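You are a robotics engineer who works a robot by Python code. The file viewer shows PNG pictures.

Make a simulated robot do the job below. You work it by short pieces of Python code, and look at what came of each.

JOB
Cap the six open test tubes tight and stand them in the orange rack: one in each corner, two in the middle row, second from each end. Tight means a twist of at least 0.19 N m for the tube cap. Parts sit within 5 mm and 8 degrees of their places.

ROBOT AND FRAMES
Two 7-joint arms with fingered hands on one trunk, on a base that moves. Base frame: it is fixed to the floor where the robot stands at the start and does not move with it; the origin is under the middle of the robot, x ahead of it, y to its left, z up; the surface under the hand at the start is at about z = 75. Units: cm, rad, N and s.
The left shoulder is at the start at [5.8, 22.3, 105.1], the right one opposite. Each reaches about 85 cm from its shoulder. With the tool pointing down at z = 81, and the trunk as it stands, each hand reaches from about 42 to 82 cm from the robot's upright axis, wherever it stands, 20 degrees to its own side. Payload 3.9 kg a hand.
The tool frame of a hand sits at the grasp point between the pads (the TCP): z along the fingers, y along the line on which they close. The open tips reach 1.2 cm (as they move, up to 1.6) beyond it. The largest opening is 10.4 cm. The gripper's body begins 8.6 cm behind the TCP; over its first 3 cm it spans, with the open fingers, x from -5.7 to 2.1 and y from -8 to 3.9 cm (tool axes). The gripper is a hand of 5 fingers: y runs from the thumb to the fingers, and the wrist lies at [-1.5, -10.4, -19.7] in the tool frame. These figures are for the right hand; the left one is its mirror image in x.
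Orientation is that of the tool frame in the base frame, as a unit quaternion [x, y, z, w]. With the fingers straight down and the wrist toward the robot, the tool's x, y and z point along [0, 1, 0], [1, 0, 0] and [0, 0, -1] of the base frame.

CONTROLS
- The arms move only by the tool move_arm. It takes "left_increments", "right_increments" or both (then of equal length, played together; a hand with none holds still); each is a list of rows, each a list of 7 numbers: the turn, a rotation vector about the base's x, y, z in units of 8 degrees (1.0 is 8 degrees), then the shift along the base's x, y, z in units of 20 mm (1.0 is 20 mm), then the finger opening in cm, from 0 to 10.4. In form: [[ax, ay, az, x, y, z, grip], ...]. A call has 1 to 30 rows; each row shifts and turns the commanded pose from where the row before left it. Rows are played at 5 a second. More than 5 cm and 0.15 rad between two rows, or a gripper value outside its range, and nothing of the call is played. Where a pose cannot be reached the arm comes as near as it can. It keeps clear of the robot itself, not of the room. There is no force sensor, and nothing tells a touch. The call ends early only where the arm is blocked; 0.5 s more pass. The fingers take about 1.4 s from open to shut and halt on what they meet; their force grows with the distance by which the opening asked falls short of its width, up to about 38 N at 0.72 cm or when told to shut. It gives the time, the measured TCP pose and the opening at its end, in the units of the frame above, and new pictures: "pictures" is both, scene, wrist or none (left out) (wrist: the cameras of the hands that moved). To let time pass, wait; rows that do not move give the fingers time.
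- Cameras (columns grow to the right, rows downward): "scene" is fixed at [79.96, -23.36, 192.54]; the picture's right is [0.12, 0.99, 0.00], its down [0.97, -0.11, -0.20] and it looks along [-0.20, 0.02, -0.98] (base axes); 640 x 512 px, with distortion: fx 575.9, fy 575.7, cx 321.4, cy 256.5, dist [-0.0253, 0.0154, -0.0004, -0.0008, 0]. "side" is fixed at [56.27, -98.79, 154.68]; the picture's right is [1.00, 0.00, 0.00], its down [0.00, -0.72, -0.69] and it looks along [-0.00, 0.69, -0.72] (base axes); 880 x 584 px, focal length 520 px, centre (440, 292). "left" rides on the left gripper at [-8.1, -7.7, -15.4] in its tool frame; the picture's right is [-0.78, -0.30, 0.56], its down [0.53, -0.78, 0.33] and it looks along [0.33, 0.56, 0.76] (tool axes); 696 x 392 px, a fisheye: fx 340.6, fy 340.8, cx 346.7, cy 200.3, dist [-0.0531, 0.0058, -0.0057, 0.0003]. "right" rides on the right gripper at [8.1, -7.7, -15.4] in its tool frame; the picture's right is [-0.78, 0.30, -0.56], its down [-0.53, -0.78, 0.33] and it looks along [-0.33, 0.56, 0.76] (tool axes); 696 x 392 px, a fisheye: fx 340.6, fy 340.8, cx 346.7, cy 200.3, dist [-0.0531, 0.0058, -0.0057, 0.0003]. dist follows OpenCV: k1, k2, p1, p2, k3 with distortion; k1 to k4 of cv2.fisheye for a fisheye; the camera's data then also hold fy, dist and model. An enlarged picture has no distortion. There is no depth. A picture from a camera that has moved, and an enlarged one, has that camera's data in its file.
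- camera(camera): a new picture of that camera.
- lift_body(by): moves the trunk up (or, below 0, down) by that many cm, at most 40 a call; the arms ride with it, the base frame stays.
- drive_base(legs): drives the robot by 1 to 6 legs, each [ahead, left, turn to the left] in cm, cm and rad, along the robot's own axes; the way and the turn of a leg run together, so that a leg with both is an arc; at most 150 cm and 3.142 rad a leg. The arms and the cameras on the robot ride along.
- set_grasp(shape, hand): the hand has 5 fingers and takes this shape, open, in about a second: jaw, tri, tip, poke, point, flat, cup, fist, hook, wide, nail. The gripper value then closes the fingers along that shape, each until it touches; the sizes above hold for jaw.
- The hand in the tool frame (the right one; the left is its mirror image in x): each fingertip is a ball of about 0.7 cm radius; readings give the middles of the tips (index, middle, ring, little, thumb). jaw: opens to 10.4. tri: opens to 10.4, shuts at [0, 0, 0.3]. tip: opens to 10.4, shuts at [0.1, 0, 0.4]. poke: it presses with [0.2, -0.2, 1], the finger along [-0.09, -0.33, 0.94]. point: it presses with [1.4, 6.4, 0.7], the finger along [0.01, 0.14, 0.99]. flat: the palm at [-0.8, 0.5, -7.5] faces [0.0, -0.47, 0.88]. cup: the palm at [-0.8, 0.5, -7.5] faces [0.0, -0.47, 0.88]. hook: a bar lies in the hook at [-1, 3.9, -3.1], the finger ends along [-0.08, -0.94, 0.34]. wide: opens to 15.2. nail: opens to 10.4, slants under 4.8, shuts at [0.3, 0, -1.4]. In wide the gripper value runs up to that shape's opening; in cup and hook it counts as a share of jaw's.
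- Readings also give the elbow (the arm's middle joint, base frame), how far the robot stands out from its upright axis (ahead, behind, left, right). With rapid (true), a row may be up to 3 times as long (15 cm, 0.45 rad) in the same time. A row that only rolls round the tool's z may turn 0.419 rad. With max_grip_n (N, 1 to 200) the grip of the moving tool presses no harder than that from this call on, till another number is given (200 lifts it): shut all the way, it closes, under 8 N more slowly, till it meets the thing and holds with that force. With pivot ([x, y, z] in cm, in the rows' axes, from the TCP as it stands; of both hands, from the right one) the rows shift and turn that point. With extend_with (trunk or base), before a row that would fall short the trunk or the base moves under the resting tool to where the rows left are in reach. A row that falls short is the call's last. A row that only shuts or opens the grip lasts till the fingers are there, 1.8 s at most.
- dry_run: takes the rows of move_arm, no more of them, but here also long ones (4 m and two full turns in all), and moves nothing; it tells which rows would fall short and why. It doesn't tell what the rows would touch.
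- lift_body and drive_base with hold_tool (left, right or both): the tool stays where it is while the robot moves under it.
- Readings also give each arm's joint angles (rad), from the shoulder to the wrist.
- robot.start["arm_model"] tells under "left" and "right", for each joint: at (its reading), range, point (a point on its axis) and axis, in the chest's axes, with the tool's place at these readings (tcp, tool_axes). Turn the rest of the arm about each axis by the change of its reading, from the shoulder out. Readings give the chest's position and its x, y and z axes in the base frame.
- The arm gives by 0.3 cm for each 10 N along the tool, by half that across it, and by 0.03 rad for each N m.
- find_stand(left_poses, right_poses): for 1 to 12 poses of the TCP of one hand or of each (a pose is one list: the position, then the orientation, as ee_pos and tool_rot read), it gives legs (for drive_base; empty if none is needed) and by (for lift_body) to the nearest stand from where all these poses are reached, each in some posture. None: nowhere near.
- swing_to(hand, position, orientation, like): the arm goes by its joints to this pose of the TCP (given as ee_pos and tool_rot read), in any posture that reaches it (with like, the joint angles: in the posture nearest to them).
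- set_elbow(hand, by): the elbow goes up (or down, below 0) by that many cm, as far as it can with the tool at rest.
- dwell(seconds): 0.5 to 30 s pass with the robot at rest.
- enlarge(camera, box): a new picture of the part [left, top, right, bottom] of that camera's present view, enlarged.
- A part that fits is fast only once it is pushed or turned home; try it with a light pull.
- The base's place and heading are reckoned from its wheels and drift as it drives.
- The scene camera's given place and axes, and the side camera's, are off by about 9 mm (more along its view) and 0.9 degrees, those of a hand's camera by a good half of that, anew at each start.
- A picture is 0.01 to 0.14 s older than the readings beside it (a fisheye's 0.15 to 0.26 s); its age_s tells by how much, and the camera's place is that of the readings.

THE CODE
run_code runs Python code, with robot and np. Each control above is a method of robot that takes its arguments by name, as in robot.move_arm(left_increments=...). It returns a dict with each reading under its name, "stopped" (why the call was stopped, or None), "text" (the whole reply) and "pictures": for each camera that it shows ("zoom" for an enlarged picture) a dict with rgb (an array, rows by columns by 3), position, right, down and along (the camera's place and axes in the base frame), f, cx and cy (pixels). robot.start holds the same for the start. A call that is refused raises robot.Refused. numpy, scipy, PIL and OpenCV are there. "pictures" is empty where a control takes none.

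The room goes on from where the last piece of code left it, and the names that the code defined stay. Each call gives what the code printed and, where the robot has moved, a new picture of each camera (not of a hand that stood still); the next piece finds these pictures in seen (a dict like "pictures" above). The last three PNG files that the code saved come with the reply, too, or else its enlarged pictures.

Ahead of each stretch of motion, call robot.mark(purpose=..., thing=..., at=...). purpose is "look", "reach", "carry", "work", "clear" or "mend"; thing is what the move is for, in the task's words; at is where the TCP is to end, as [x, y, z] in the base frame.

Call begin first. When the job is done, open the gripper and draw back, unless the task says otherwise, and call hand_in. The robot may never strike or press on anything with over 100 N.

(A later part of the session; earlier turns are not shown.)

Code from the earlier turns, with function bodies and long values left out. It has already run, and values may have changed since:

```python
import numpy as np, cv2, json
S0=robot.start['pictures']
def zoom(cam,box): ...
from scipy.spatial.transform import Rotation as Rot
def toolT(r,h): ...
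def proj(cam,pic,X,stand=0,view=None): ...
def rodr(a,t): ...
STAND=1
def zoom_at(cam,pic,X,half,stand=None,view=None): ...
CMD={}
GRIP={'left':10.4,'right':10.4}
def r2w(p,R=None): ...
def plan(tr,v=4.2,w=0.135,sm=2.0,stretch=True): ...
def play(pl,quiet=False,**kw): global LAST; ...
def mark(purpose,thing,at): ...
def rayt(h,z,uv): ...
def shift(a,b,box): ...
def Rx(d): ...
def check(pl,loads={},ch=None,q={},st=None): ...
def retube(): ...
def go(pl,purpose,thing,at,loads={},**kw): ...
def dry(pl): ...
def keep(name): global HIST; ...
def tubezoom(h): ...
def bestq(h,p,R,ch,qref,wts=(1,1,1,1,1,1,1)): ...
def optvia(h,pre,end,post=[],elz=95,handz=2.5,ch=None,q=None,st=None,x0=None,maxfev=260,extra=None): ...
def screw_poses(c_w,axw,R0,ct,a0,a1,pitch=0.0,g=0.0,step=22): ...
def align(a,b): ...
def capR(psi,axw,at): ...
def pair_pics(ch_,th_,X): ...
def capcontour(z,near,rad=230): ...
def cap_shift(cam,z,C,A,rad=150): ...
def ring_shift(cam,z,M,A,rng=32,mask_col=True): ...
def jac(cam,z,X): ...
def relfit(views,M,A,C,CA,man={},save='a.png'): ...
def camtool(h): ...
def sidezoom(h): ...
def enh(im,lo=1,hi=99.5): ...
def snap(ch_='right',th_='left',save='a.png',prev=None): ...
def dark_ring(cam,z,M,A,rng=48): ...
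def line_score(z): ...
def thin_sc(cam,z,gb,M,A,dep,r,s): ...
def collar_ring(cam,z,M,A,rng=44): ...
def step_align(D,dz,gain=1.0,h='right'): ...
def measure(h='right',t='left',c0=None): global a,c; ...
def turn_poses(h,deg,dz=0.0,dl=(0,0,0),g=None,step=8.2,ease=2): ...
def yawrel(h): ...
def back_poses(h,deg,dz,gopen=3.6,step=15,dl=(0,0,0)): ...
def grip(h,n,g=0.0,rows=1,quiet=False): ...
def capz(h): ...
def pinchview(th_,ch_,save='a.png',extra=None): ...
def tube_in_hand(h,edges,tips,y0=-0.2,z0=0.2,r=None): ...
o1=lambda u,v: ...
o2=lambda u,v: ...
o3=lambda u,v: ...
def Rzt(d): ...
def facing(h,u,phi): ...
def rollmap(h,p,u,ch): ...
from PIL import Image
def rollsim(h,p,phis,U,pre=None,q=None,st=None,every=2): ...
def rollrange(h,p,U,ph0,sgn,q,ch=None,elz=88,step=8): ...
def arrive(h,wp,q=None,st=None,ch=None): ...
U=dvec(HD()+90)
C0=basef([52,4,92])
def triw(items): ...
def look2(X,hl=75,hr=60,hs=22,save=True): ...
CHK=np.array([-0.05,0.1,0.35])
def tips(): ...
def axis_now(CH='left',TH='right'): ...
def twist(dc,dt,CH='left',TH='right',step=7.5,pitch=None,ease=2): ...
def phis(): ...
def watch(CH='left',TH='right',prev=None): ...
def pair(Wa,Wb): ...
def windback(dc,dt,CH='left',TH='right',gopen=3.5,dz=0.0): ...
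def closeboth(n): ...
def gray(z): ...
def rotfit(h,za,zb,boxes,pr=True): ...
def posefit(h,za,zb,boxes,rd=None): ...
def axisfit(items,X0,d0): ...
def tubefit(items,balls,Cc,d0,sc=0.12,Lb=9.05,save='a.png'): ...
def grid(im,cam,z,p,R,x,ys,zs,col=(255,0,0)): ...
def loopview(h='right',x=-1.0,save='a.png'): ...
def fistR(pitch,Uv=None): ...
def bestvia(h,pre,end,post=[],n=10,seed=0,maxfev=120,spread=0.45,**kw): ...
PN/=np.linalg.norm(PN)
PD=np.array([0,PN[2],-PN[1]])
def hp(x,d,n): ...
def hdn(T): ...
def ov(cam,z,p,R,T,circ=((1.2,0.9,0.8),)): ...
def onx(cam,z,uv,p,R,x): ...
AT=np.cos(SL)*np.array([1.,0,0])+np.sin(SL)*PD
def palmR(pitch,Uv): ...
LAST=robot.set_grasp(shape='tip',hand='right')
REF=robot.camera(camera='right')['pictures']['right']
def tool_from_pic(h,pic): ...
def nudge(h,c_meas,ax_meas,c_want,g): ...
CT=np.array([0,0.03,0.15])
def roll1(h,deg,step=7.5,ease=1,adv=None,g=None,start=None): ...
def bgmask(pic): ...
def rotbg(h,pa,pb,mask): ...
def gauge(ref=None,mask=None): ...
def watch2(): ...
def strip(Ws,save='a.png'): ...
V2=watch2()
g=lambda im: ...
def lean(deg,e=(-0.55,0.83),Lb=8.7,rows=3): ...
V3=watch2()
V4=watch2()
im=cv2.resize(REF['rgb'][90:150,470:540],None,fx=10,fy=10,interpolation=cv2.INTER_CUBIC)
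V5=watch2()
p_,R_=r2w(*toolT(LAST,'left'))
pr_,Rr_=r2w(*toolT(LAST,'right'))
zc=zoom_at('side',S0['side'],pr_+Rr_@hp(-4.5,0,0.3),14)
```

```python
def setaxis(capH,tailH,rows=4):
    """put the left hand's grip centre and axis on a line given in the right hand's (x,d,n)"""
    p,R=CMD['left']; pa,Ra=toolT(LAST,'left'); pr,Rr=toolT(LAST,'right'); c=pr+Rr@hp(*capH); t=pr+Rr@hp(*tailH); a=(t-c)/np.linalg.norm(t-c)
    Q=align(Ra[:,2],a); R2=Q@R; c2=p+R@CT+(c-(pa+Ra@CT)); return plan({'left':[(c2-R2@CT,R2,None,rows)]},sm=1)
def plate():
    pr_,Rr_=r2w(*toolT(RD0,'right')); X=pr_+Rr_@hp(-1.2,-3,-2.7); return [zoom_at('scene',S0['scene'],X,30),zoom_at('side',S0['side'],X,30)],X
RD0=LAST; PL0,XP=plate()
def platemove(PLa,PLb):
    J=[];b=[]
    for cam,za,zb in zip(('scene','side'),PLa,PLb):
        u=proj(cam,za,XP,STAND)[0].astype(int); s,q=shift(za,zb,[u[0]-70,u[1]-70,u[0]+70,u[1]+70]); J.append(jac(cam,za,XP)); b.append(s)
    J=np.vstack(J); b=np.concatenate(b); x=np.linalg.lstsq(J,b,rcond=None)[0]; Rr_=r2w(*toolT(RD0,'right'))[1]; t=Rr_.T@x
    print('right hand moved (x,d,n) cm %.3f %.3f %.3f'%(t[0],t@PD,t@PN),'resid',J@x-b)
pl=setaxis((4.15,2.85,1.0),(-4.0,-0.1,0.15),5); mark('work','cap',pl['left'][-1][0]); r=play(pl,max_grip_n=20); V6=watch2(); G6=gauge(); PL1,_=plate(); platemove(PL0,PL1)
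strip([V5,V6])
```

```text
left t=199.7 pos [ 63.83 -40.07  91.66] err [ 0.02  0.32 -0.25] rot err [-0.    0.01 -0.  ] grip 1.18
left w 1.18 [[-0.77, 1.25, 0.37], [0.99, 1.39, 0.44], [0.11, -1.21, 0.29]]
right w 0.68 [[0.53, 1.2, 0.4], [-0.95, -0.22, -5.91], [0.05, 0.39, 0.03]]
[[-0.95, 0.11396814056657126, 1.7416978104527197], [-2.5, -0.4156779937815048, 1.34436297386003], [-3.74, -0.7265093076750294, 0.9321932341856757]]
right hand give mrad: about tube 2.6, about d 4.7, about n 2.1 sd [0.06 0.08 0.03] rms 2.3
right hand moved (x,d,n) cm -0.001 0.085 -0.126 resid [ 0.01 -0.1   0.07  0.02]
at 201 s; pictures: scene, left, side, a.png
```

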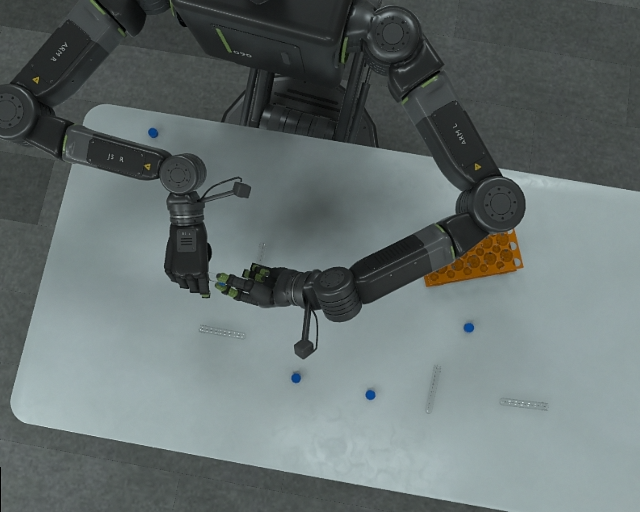

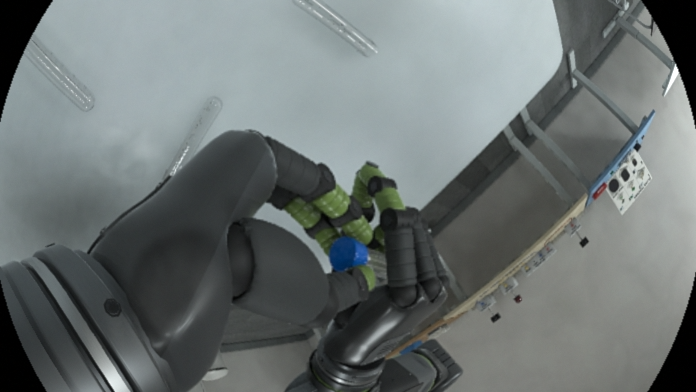

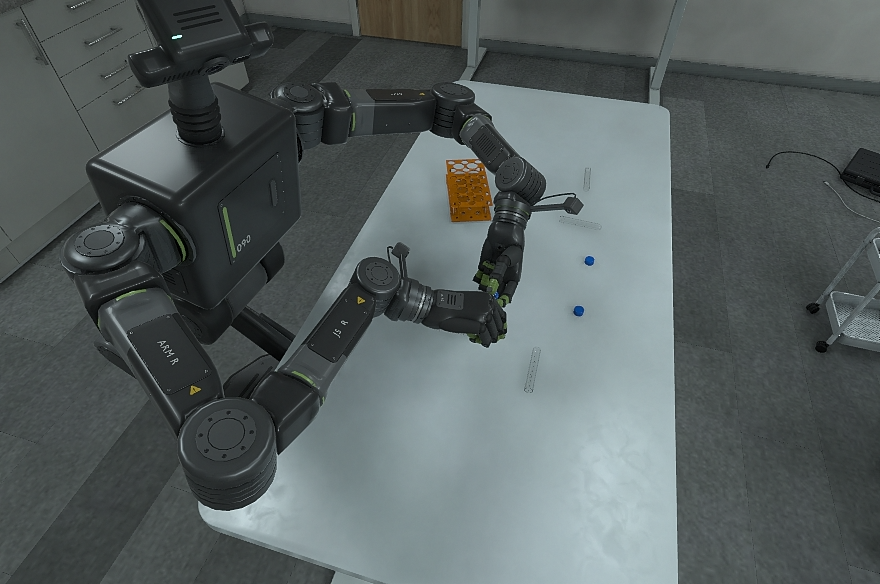

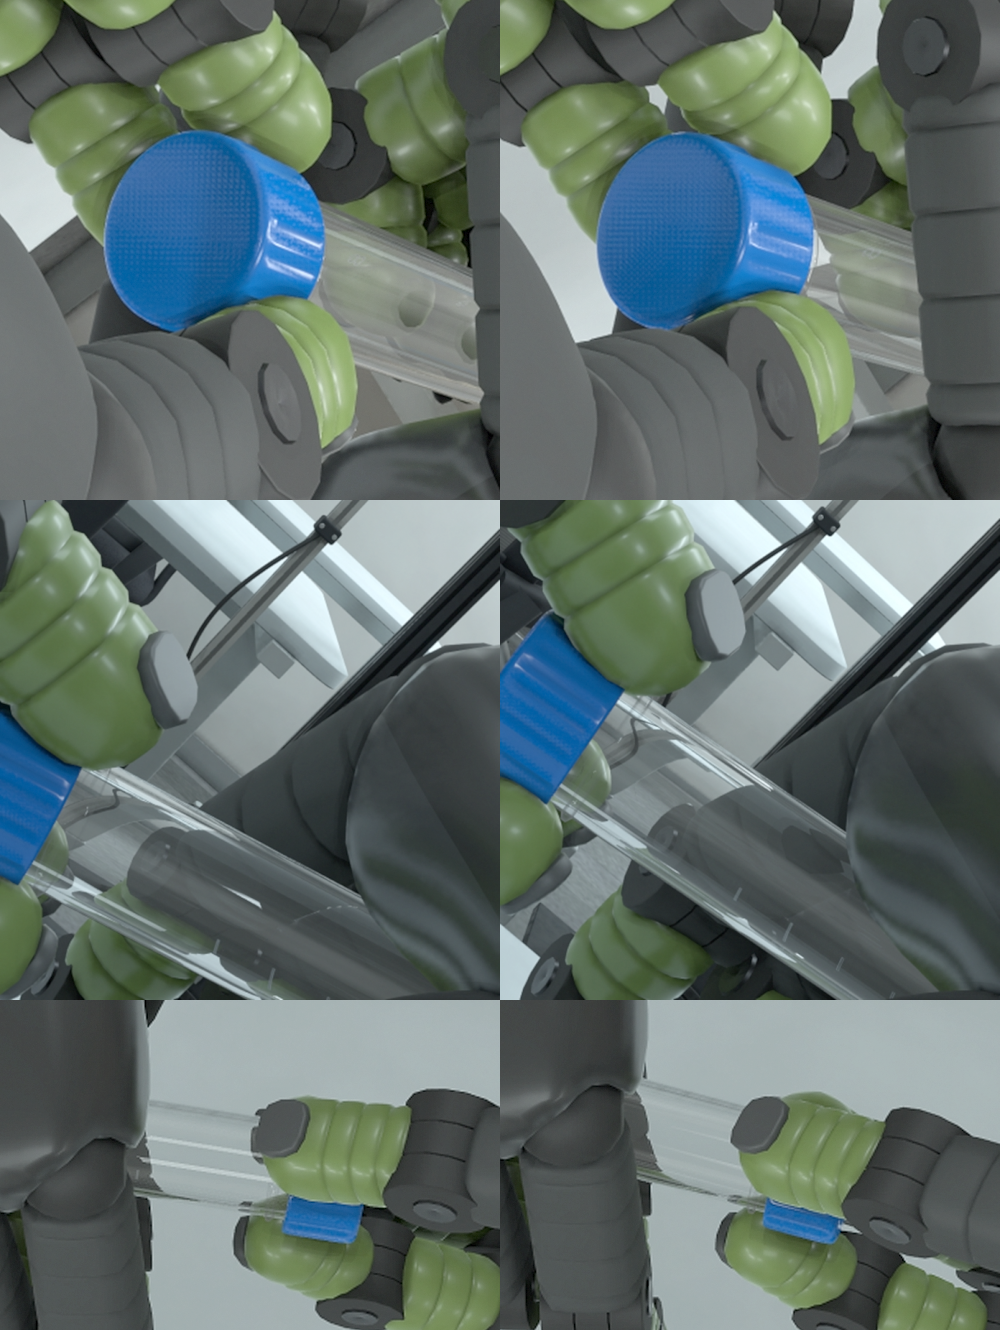

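```python
cC=CMD['left'][0]+CMD['left'][1]@CT; print(cC,C0); aT=-CMD['left'][1][:,2]
RL=facing('left',U,-115); pL=C0-RL@CT
pR0,RR0=CMD['right']; w1=(pR0-aT*8.5,RR0,10.4)
for ph in(45,75,100):
    RR=facing('right',U,ph); pRp=C0-U*12.3-RR@CHK
    pl=plan({'right':[w1,(pRp-U*2.0+(RR0[:,2])*3,Rot.from_rotvec(Rot.from_matrix(RR@RR0.T).as_rotvec()/2).as_matrix()@RR0,7),(pRp,RR,3.8)],'left':[(None,None,0,3),(pL,RL,0)]},sm=2,stretch=False)
    Bs=check(pl,loads={'left':(CT,CT+[0,0,8.8])})
```

```text
[ 63.75 -40.53  91.89] [ 63.61 -40.26  92.  ]
left: arm-table 17.2 hand-table 11.5 rack 12.3(row 0) joint margin 0.48(j5) maxdq 0.09 ikerr 0.000 end q [ 1.58  0.74 -1.41  1.5   2.38 -1.23  2.38] elbow [ 59.   4. 101.]
right: arm-table 18.5 hand-table 8.1 rack 35.3(row 0) joint margin 0.30(j4) maxdq 0.12 ikerr 0.000 end q [ 1.42  1.07 -1.39  1.96  1.84 -0.45  1.75] elbow [ 16. -79. 100.]
left-right clearance [-0.6 -0.7 -0.6 -0.5 -0.4 -0.3  0.1  0.4  1.1  2.1  3.3  4.4  5.4  5.4  4.9  4.5  4.1  3.6  3.2  2.9  2.7  2.6  2.6  2.6  2.6  2.6]
left: arm-table 17.2 hand-table 11.5 rack 12.3(row 0) joint margin 0.48(j5) maxdq 0.09 ikerr 0.000 end q [ 1.58  0.74 -1.41  1.5   2.38 -1.23  2.38] elbow [ 59.   4. 101.]
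right: arm-table 18.5 hand-table 8.1 rack 35.3(row 0) joint margin 0.30(j4) maxdq 0.13 ikerr 0.000 end q [ 1.44  0.97 -1.28  1.8   2.04 -0.89  2.03] elbow [ 19. -79. 100.]
left-right clearance [-0.6 -0.7 -0.6 -0.5 -0.4 -0.3  0.1  0.4  1.1  2.1  3.1  4.2  4.7  4.9  4.6  4.1  3.6  3.3  3.   2.7  2.4  2.3  2.3  2.4  2.4  2.5  2.6  2.6]
left: arm-table 17.2 hand-table 11.5 rack 12.3(row 0) joint margin 0.48(j5) maxdq 0.09 ikerr 0.000 end q [ 1.58  0.74 -1.41  1.5   2.38 -1.23  2.38] elbow [ 59.   4. 101.]
right: arm-table 17.4 hand-table 8.1 rack 35.3(row 0) joint margin 0.30(j4) maxdq 0.13 ikerr 0.000 end q [ 1.45  0.86 -1.23  1.6   2.2  -1.21  2.25] elbow [ 22. -77.  99.]
left-right clearance [-0.6 -0.7 -0.6 -0.5 -0.4 -0.3  0.1  0.4  1.1  2.   3.   4.   4.3  4.2  4.3  3.9  3.3  2.9  2.6  2.3  2.1  2.   1.9  2.   2.1  2.2  2.4  2.5  2.6  2.6  2.6]
at 201 s; pictures: none, as the robot has not moved
```

```python
mark('mend','tube',pRp); LAST=robot.set_grasp(shape='tri',hand='right'); GRIP['right']=10.4; tips()
RR=facing('right',U,75); pRp=C0-U*12.3-RR@CHK
pl=plan({'right':[w1,(pRp-U*2.0+(RR0[:,2])*3,Rot.from_rotvec(Rot.from_matrix(RR@RR0.T).as_rotvec()/2).as_matrix()@RR0,7),(pRp,RR,3.8)],'left':[(None,None,0,3),(pL,RL,0)]},sm=2,stretch=False)
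assert LAST['left_grip_width']>0.7
r=go(pl,'mend','tube',pRp,max_grip_n=12); tips()
p_,R_=r2w(*toolT(LAST,'left')); Z=look2(p_+R_@[0,0,6],85,85,22)
```

```text
left w 1.18 [[-0.91, 1.25, 0.3], [0.99, 1.31, 0.25], [-0.02, -1.22, 0.38]]
right w 9.73 [[0.65, 5.58, 0.4], [-0.82, 5.44, 0.5], [0.12, -5.33, 0.45]]
rows 22 | every row is in reach
right t=208.2 pos [ 58.64 -52.02  92.04] err [-0.17 -0.06 -0.07] rot err [-0.  0. -0.] grip 3.78
left t=208.2 pos [ 63.63 -40.19  91.83] err [-0.05 -0.06 -0.2 ] rot err [-0. -0.  0.] grip 1.27
left w 1.27 [[-0.95, 1.35, 0.31], [0.87, 1.36, 0.31], [-0.02, -1.29, 0.24]]
right w 3.78 [[0.93, 2.64, 0.38], [-0.89, 2.62, 0.33], [0.03, -2.67, 0.32]]
at 208 s; pictures: scene, right, left, side, a.png, b.png
```

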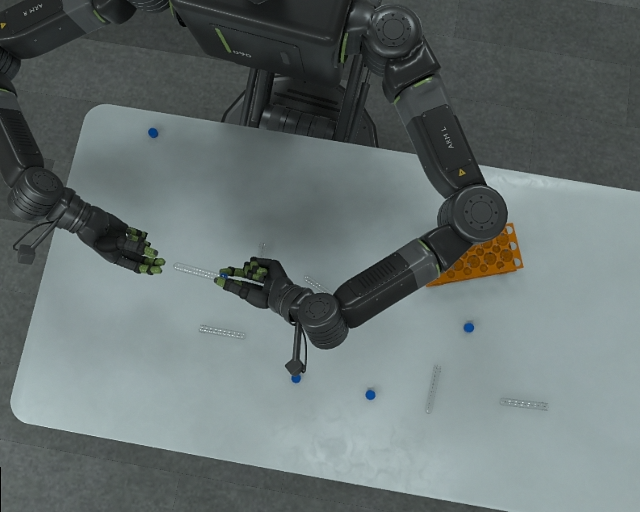

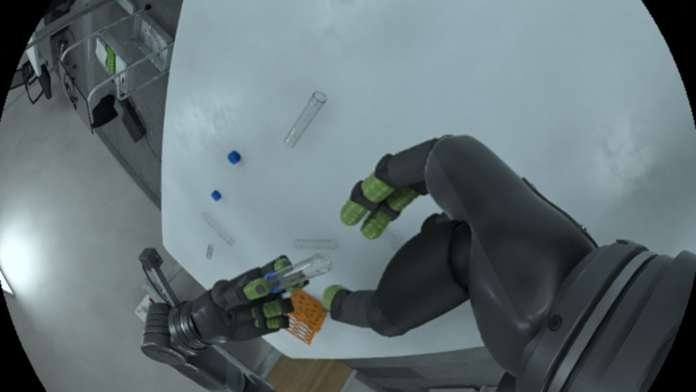

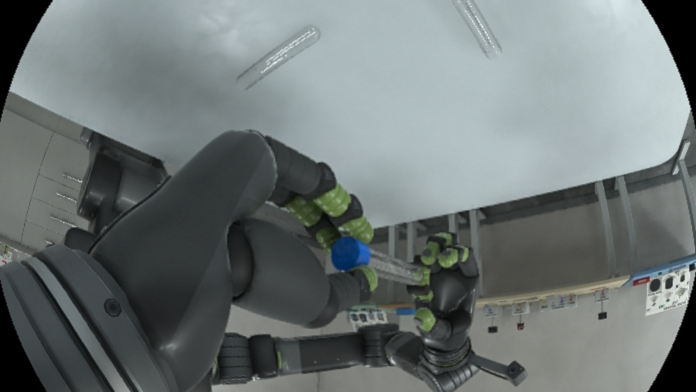

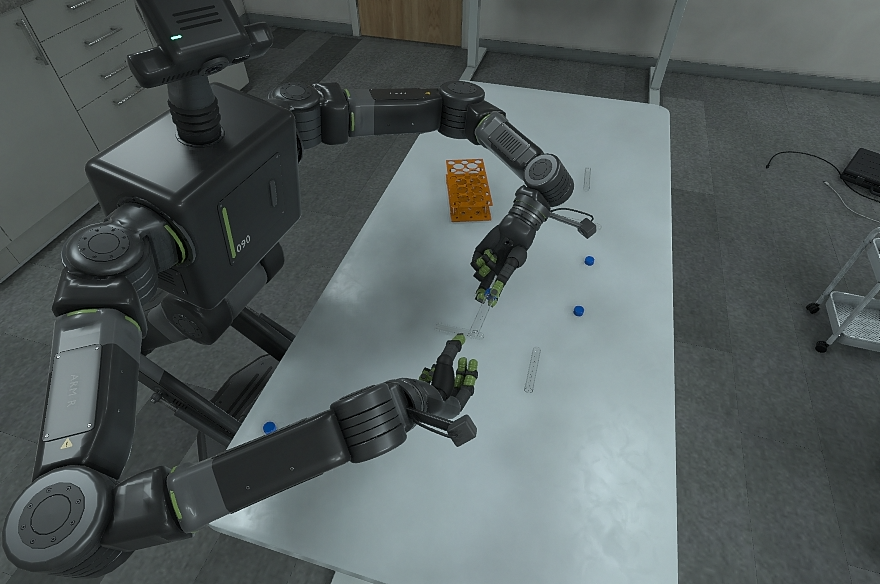

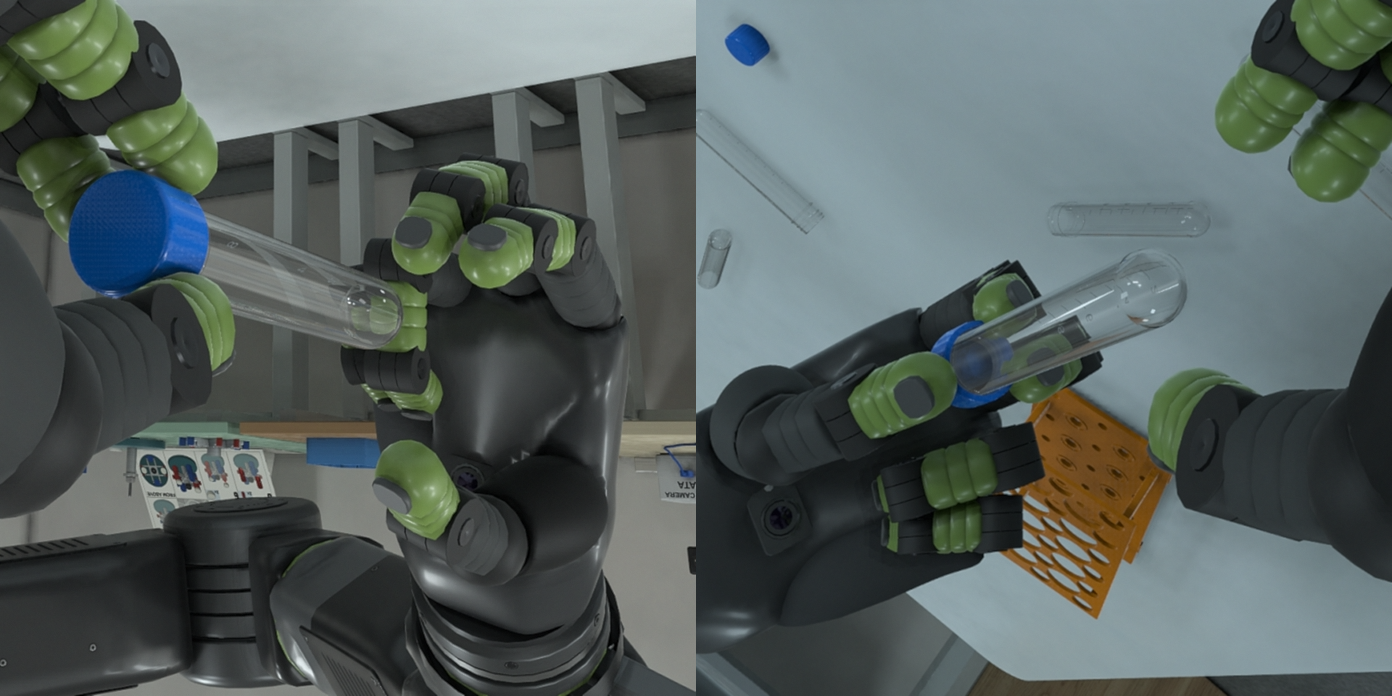

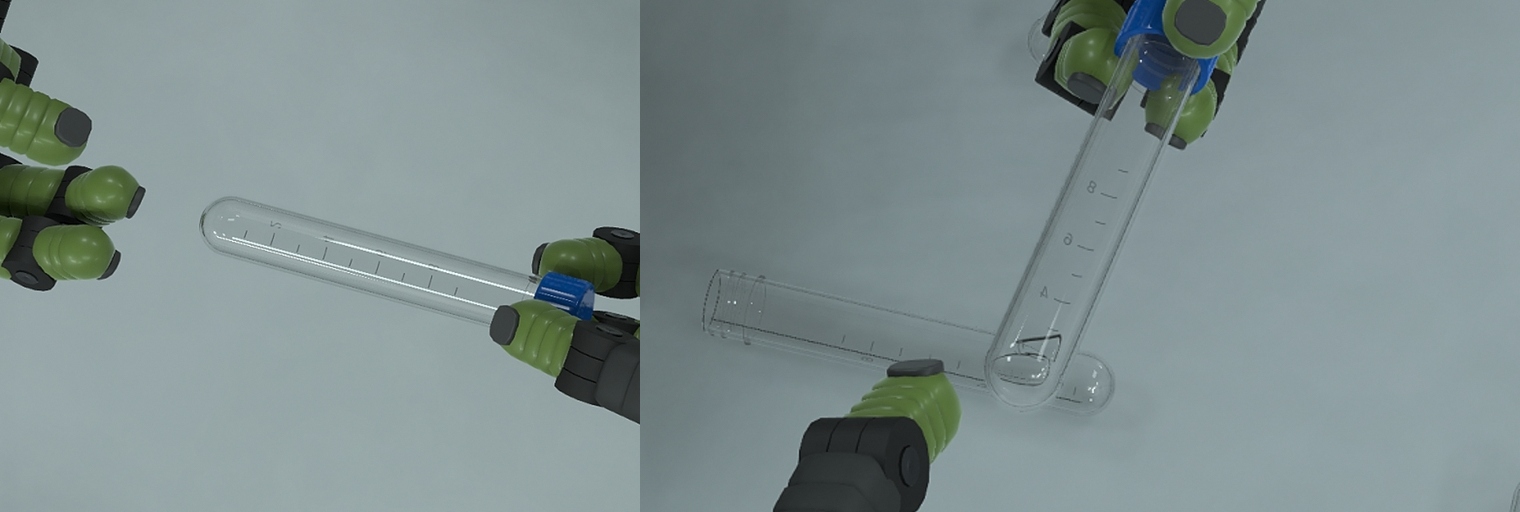

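```python
B=triw([('left',Z['left'],(370,315)),('right',Z['right'],(452,289)),('scene',Z['scene'],(229,225)),('side',Z['side'],(384,409))])
pr_,Rr_=r2w(*toolT(LAST,'right')); Cw=p_+R_@np.array([-0.02,0.15,0.12]); print('in left',R_.T@(B-p_),'in right',Rr_.T@(B-pr_))
o,d=rayt('right',Z['right'],(452,289)); X=Rr_.T@(B-pr_); Xr=o+d*((X-o)@d); print('own ray',Xr)
CHK=np.array([-0.03,0.1,0.35]); ax=Rr_.T@(Cw-B); ax/=np.linalg.norm(ax); Gt=(X+Xr)/2+ax*2.2; print(ax,Gt)
pg=CMD['right'][0]+CMD['right'][1]@(Gt-CHK); RR=CMD['right'][1]
pl=plan({'right':[(pg-U*3.2,RR,3.6),(pg,RR,3.0,3)]},sm=1.5); pl['right'].append((pg,RR,3.0))
mark('reach','tube',pg); r=play(pl,max_grip_n=16)
mark('reach','tube',pg); closeboth(16); tips()
def watch3():
    p_,R_=r2w(*toolT(LAST,'left')); X=p_+R_@[0,0,3.5]
    o={'c':zoom('left',[296,195,416,315]),'t':zoom('right',[268,205,398,335]),'scene':zoom_at('scene',S0['scene'],X,26),'side':zoom_at('side',S0['side'],X,26),'R':robot.camera(camera='right')['pictures']['right'],'rd':LAST}
    tips(); return o
def strip3(Ws,save='a.png'):
    g=lambda im:np.clip((im/255.)**0.7*255,0,255).astype(np.uint8); w=1500//max(3,len(Ws))
    rs=lambda im:cv2.resize(g(im),(w,int(round(im.shape[0]*w/im.shape[1]))),interpolation=cv2.INTER_AREA)
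    Image.fromarray(np.vstack([np.hstack([rs(W['c']['rgb'][130:560,100:600]) for W in Ws]),np.hstack([rs(W['t']['rgb'][80:520,130:660]) for W in Ws]),np.hstack([rs(W['scene']['rgb'][130:390,40:600]) for W in Ws])])).save(save)
Y0=watch3(); strip3([Y0]); Image.fromarray(Y0['R']['rgb']).save('b.png')
```

```text
tri [ 60.46 -48.19  91.59] resid [0.11, 0.11, 0.06, 0.05]
in left [0.02 0.27 8.73] in right [-0.12  0.43  4.11]
own ray [-0.15  0.38  4.12]
[ 0.01 -0.01  1.  ] [-0.12  0.38  6.32]
right t=209.7 pos [ 60.85 -46.54  91.68] err [-0.22 -0.1  -0.14] rot err [-0.  0. -0.] grip 3.06
left w 1.29 [[-0.8, 1.21, 0.27], [0.9, 1.24, 0.27], [-0.02, -1.29, 0.24]]
right w 0.61 [[0.84, 0.49, 0.27], [-0.96, 0.98, 0.44], [-0.08, -1.22, 0.25]]
left w 1.29 [[-0.8, 1.21, 0.27], [0.9, 1.24, 0.27], [-0.02, -1.29, 0.24]]
right w 0.61 [[0.84, 0.49, 0.27], [-0.96, 0.98, 0.44], [-0.08, -1.22, 0.25]]
at 211 s; pictures: scene, right, side, a.png, b.png
```

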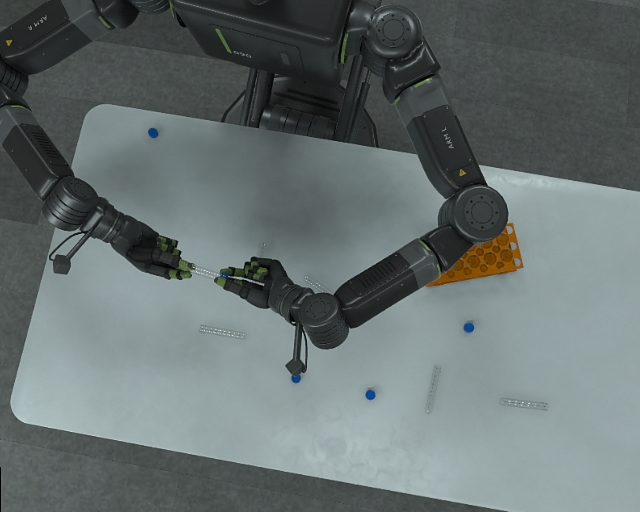

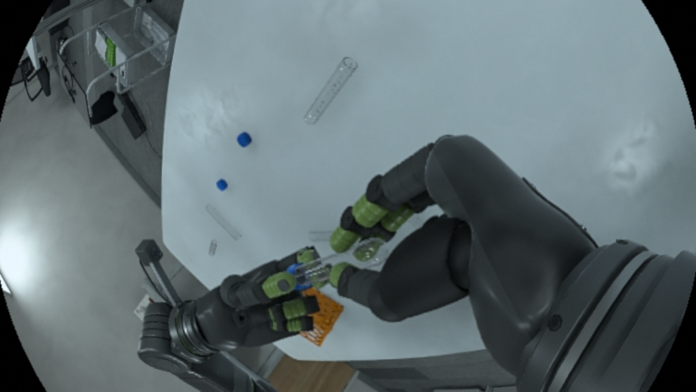

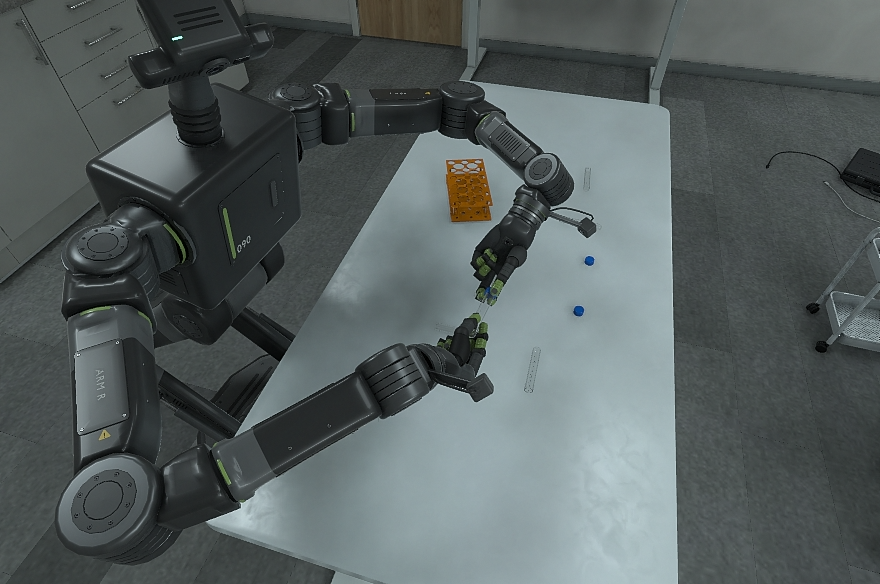

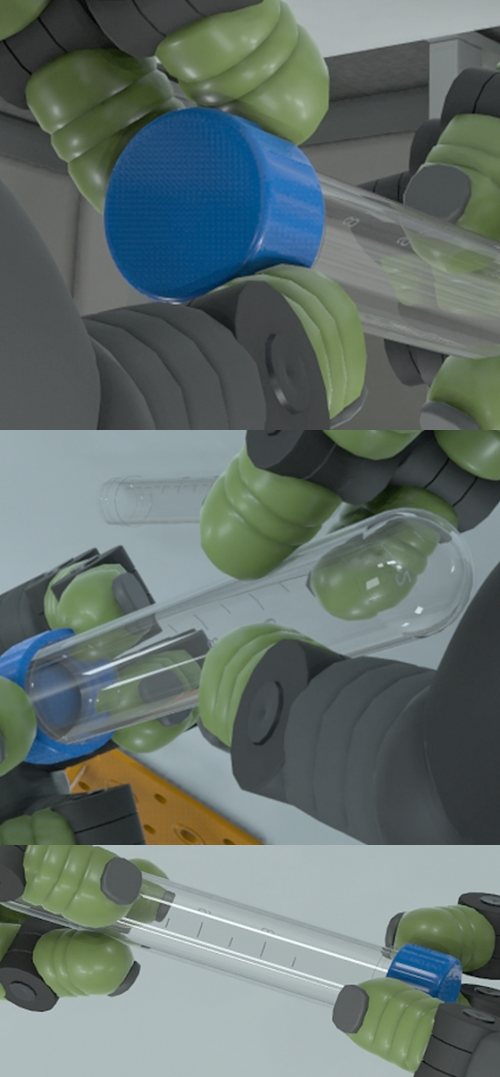

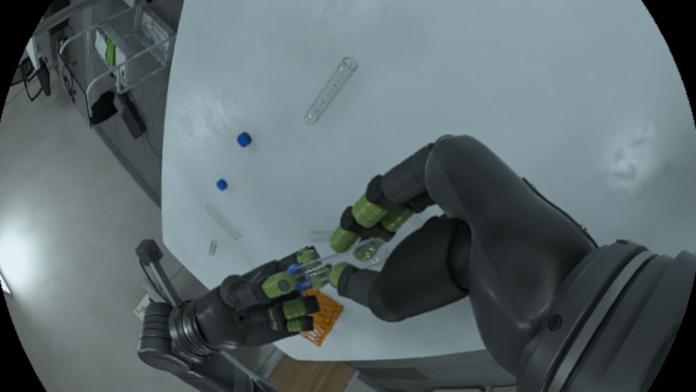

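```python
def circ(h):
    T=np.array(LAST[h+'_fingertips'])[[0,1,4],:2]; A_=2*(T[1:]-T[0]); b=(T[1:]**2).sum(1)-(T[0]**2).sum(); c=np.linalg.solve(A_,b); ang=np.degrees(np.arctan2(*(T-c).T[::-1]))
    print(h,'centre',c,'R %.2f'%np.linalg.norm(T[0]-c),'angles',ang.round(0)); return c
circ('right'); p,R=CMD['right']; pg=p+R@[-0.42,-0.05,0]
mark('mend','tube',pg); r=play({'right':[(p,R,0),(p,R,2.6),((p+pg)/2,R,2.6),(pg,R,2.6),(pg,R,2.6),(pg,R,0)]},max_grip_n=16); circ('right'); circ('left')
Y1=watch3(); strip3([Y0,Y1])
```

```text
right centre [-0.26 -0.02] R 1.22 angles [ 25. 125. -81.]
right t=215.1 pos [ 60.62 -46.36  91.6 ] err [-0.06 -0.08 -0.16] rot err [-0.  0.  0.] grip 0.77
right centre [0.17 0.03] R 1.27 angles [  53.  147. -102.]
left centre [0.19 0.22] R 1.47 angles [139.  60. -91.]
left w 1.24 [[-0.93, 1.18, 0.28], [0.93, 1.49, 0.32], [0.16, -1.25, 0.36]]
right w 0.77 [[0.94, 1.04, 0.44], [-0.89, 0.72, 0.4], [-0.08, -1.22, 0.25]]
at 215 s; pictures: scene, side, a.png
```

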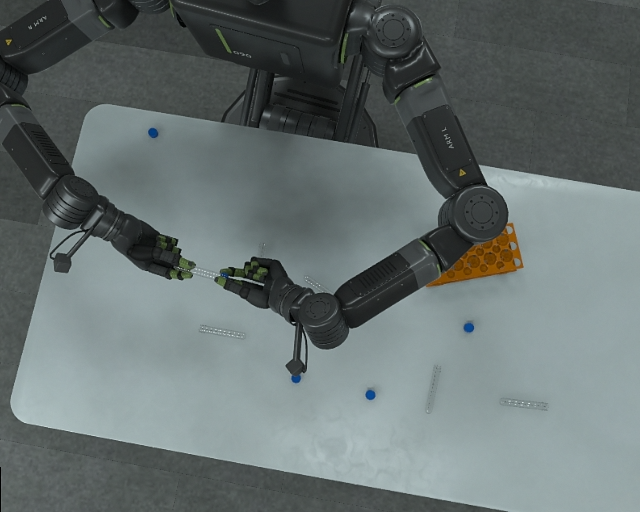

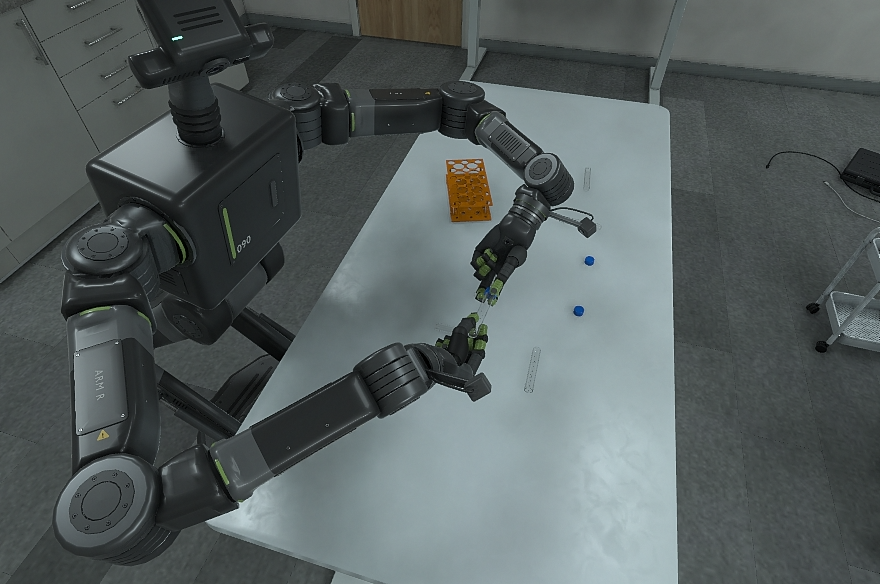

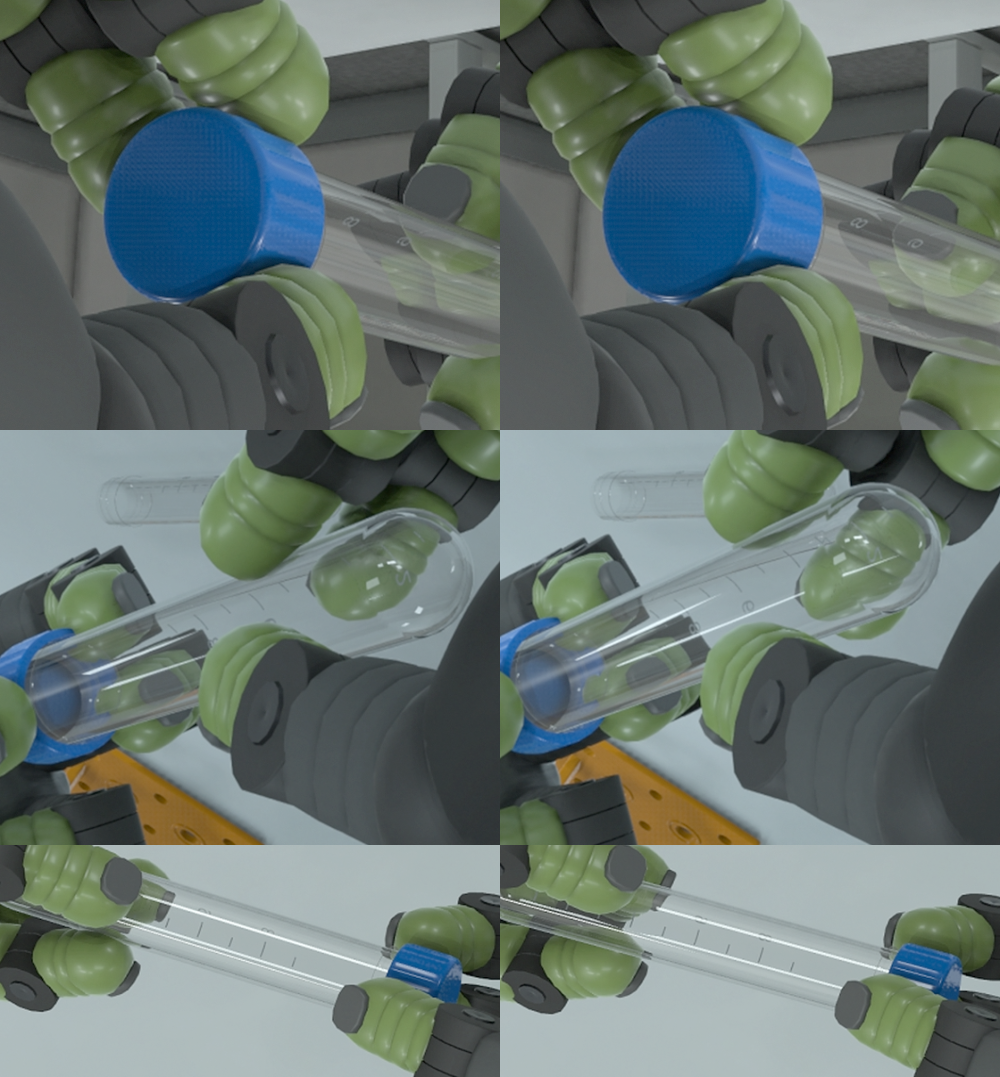

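```python
CT=np.array([0,0.13,0.12])
MASK=np.zeros((392,696),np.uint8); cv2.fillPoly(MASK,[np.array([[95,8],[170,4],[158,200],[120,170],[25,110],[45,55]]),np.array([[285,368],[470,356],[490,388],[262,388]])],1)
def gauge3(Wa,Wb,mask=None):
    x,sd,rms=rotbg('right',Wa['R'],Wb['R'],MASK if mask is None else mask); print('right give mrad (x,y,z)',x,'sd',sd,'rms %.1f'%rms,'-> twist %.2f N m'%(-x[2]/30)); return x
mark('work','cap',CMD['left'][0]); Ys=[Y1]
for i in range(2):
    r=play({'left':roll1('left',12,adv=0)},max_grip_n=16,quiet=True); W=watch3(); Ys.append(W); gauge3(Y1,W); circ('right')
strip3(Ys)
```

```text
left w 1.16 [[-0.87, 1.28, 0.44], [0.84, 1.41, 0.31], [0.01, -1.26, 0.26]]
right w 0.77 [[0.9, 0.97, 0.38], [-0.94, 0.65, 0.22], [-0.14, -1.11, 0.17]]
right give mrad (x,y,z) [-0.54 -0.12 -0.87] sd [0.07 0.07 0.1 ] rms 2.2 -> twist 0.03 N m
right centre [0.11 0.07] R 1.20 angles [  49.  151. -102.]
left w 1.24 [[-0.87, 1.28, 0.44], [0.73, 1.42, 0.42], [-0.21, -1.28, 0.24]]
right w 0.66 [[0.86, 1.11, 0.36], [-0.89, 0.54, 0.25], [-0.14, -1.11, 0.17]]
right give mrad (x,y,z) [-0.77  0.09 -1.27] sd [0.08 0.08 0.12] rms 2.5 -> twist 0.04 N m
right centre [0.24 0.06] R 1.23 angles [  59.  157. -108.]
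at 217 s; pictures: scene, left, side, a.png
```

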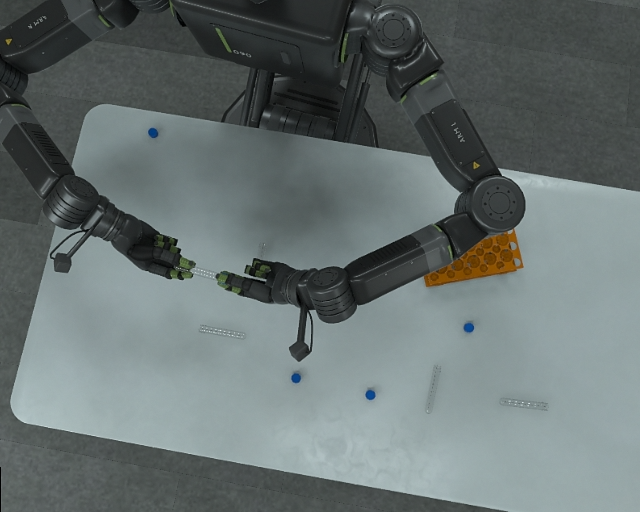

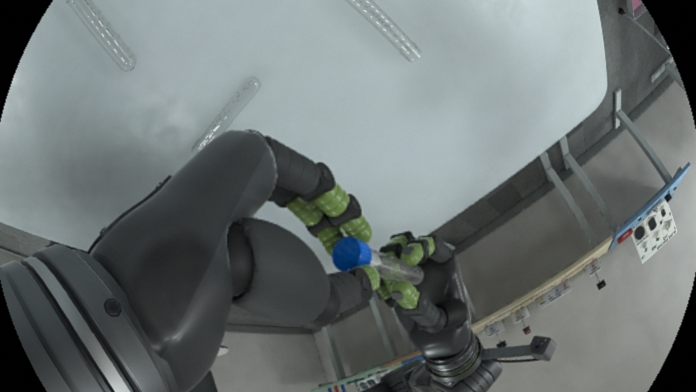

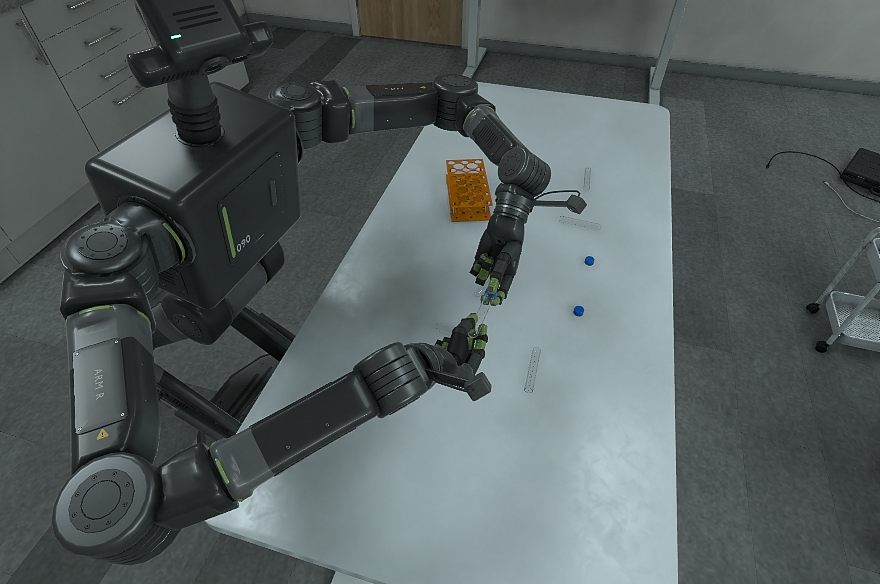

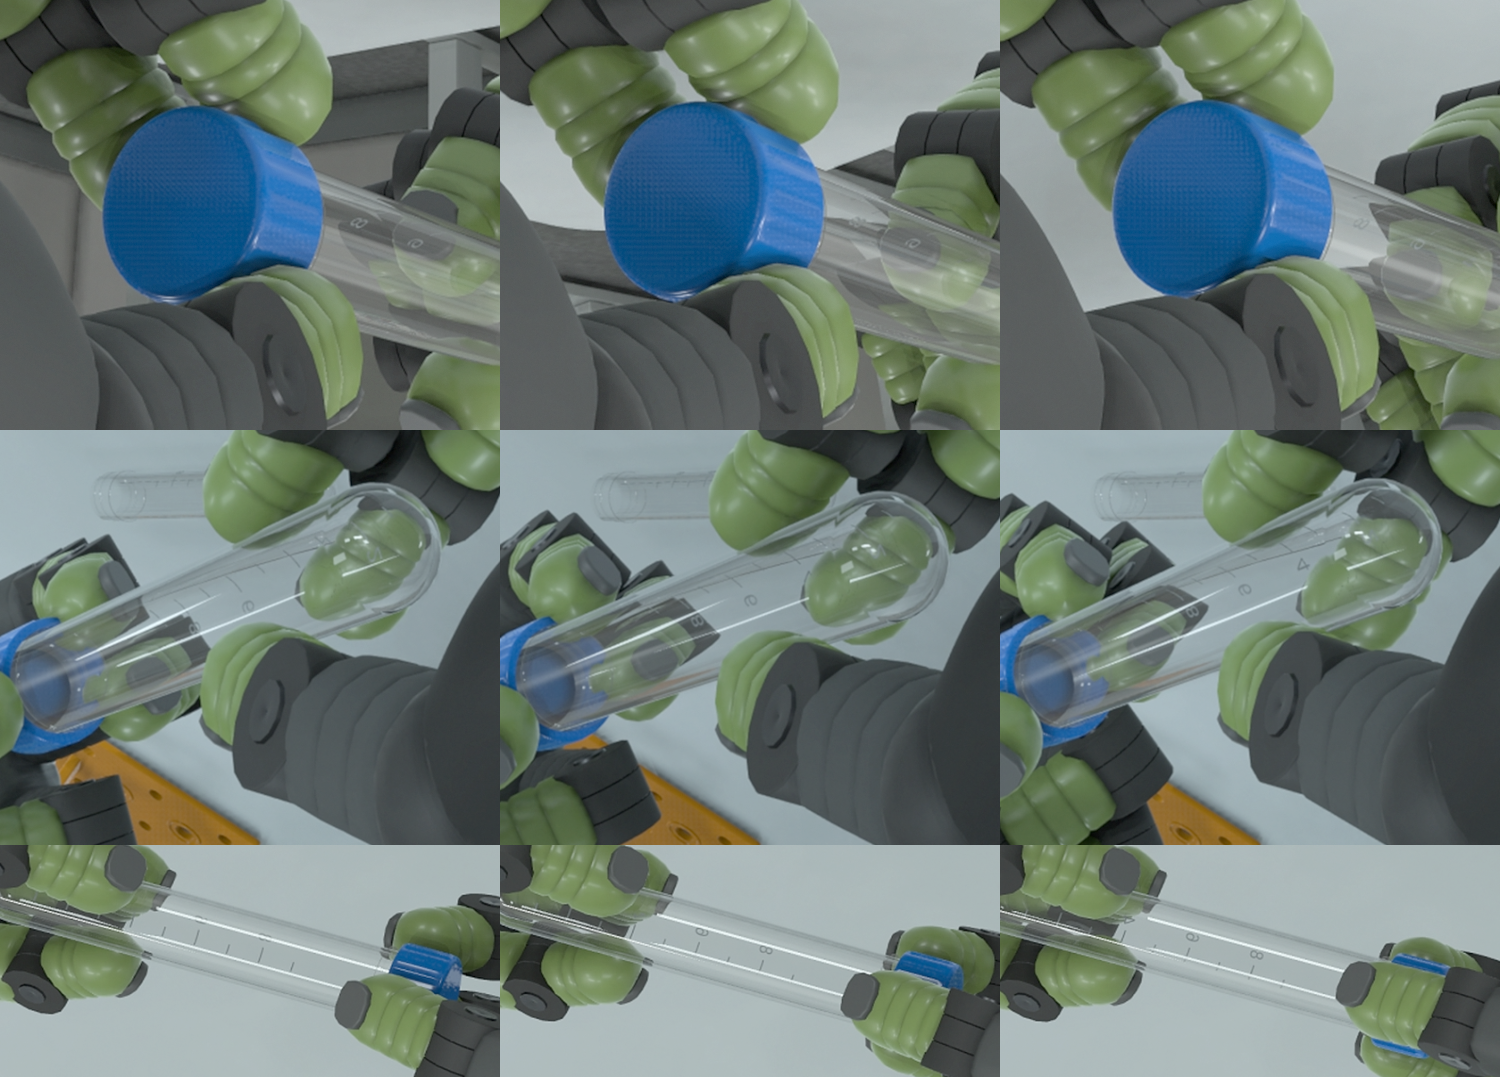

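```python
def turnshot(deg,n,N,h='left',o='right',ref=None,**kw):
    p,R=CMD[h]; c=p+R@CT; ps=[(c-R@Rzt(deg*i/n)@CT,R@Rzt(deg*i/n),0.0) for i in range(n+1)]
    t0=LAST['time']; r=play({h:ps,o:[(*CMD[o],0.0)]*(n+1)},max_grip_n=N,quiet=True,pictures='wrist',**kw); pic=r['pictures'][o]
    print('call took %.2f s, picture age'%(r['time']-t0),pic.get('age_s'),list(pic.keys())); return r
print(phis()); mark('work','cap',CMD['left'][0]); r=turnshot(33,4,16); Pq=r['pictures']; gauge3(Y1,{'R':Pq['right']})
W=watch3(); Ys.append(W); gauge3(Y1,W); circ('right'); strip3(Ys[-2:])
a=np.hstack([Pq['right']['rgb'][200:330,270:420],W['R']['rgb'][200:330,270:420]]); Image.fromarray(g(a)).resize((1500,650),Image.BICUBIC).save('b.png')
```

```text
[-91, 75]
call took 1.40 s, picture age 0.235 ['position', 'right', 'down', 'along', 'f', 'cx', 'cy', 'fy', 'dist', 'model', 'age_s', 'rgb']
right give mrad (x,y,z) [-0.73  0.29 -1.03] sd [0.07 0.08 0.12] rms 2.5 -> twist 0.03 N m
left w 1.15 [[-0.9, 1.22, 0.28], [0.73, 1.42, 0.42], [0.12, -1.28, 0.25]]
right w 0.50 [[0.65, 0.41, 0.21], [-0.86, 0.1, 0.08], [0.12, -0.46, 0.02]]
right give mrad (x,y,z) [-0.74  0.29 -1.04] sd [0.08 0.08 0.12] rms 2.5 -> twist 0.03 N m
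right centre [-0.11  0.28] R 0.77 angles [  10. -167.  -73.]
at 219 s; pictures: scene, left, side, a.png, b.png
```

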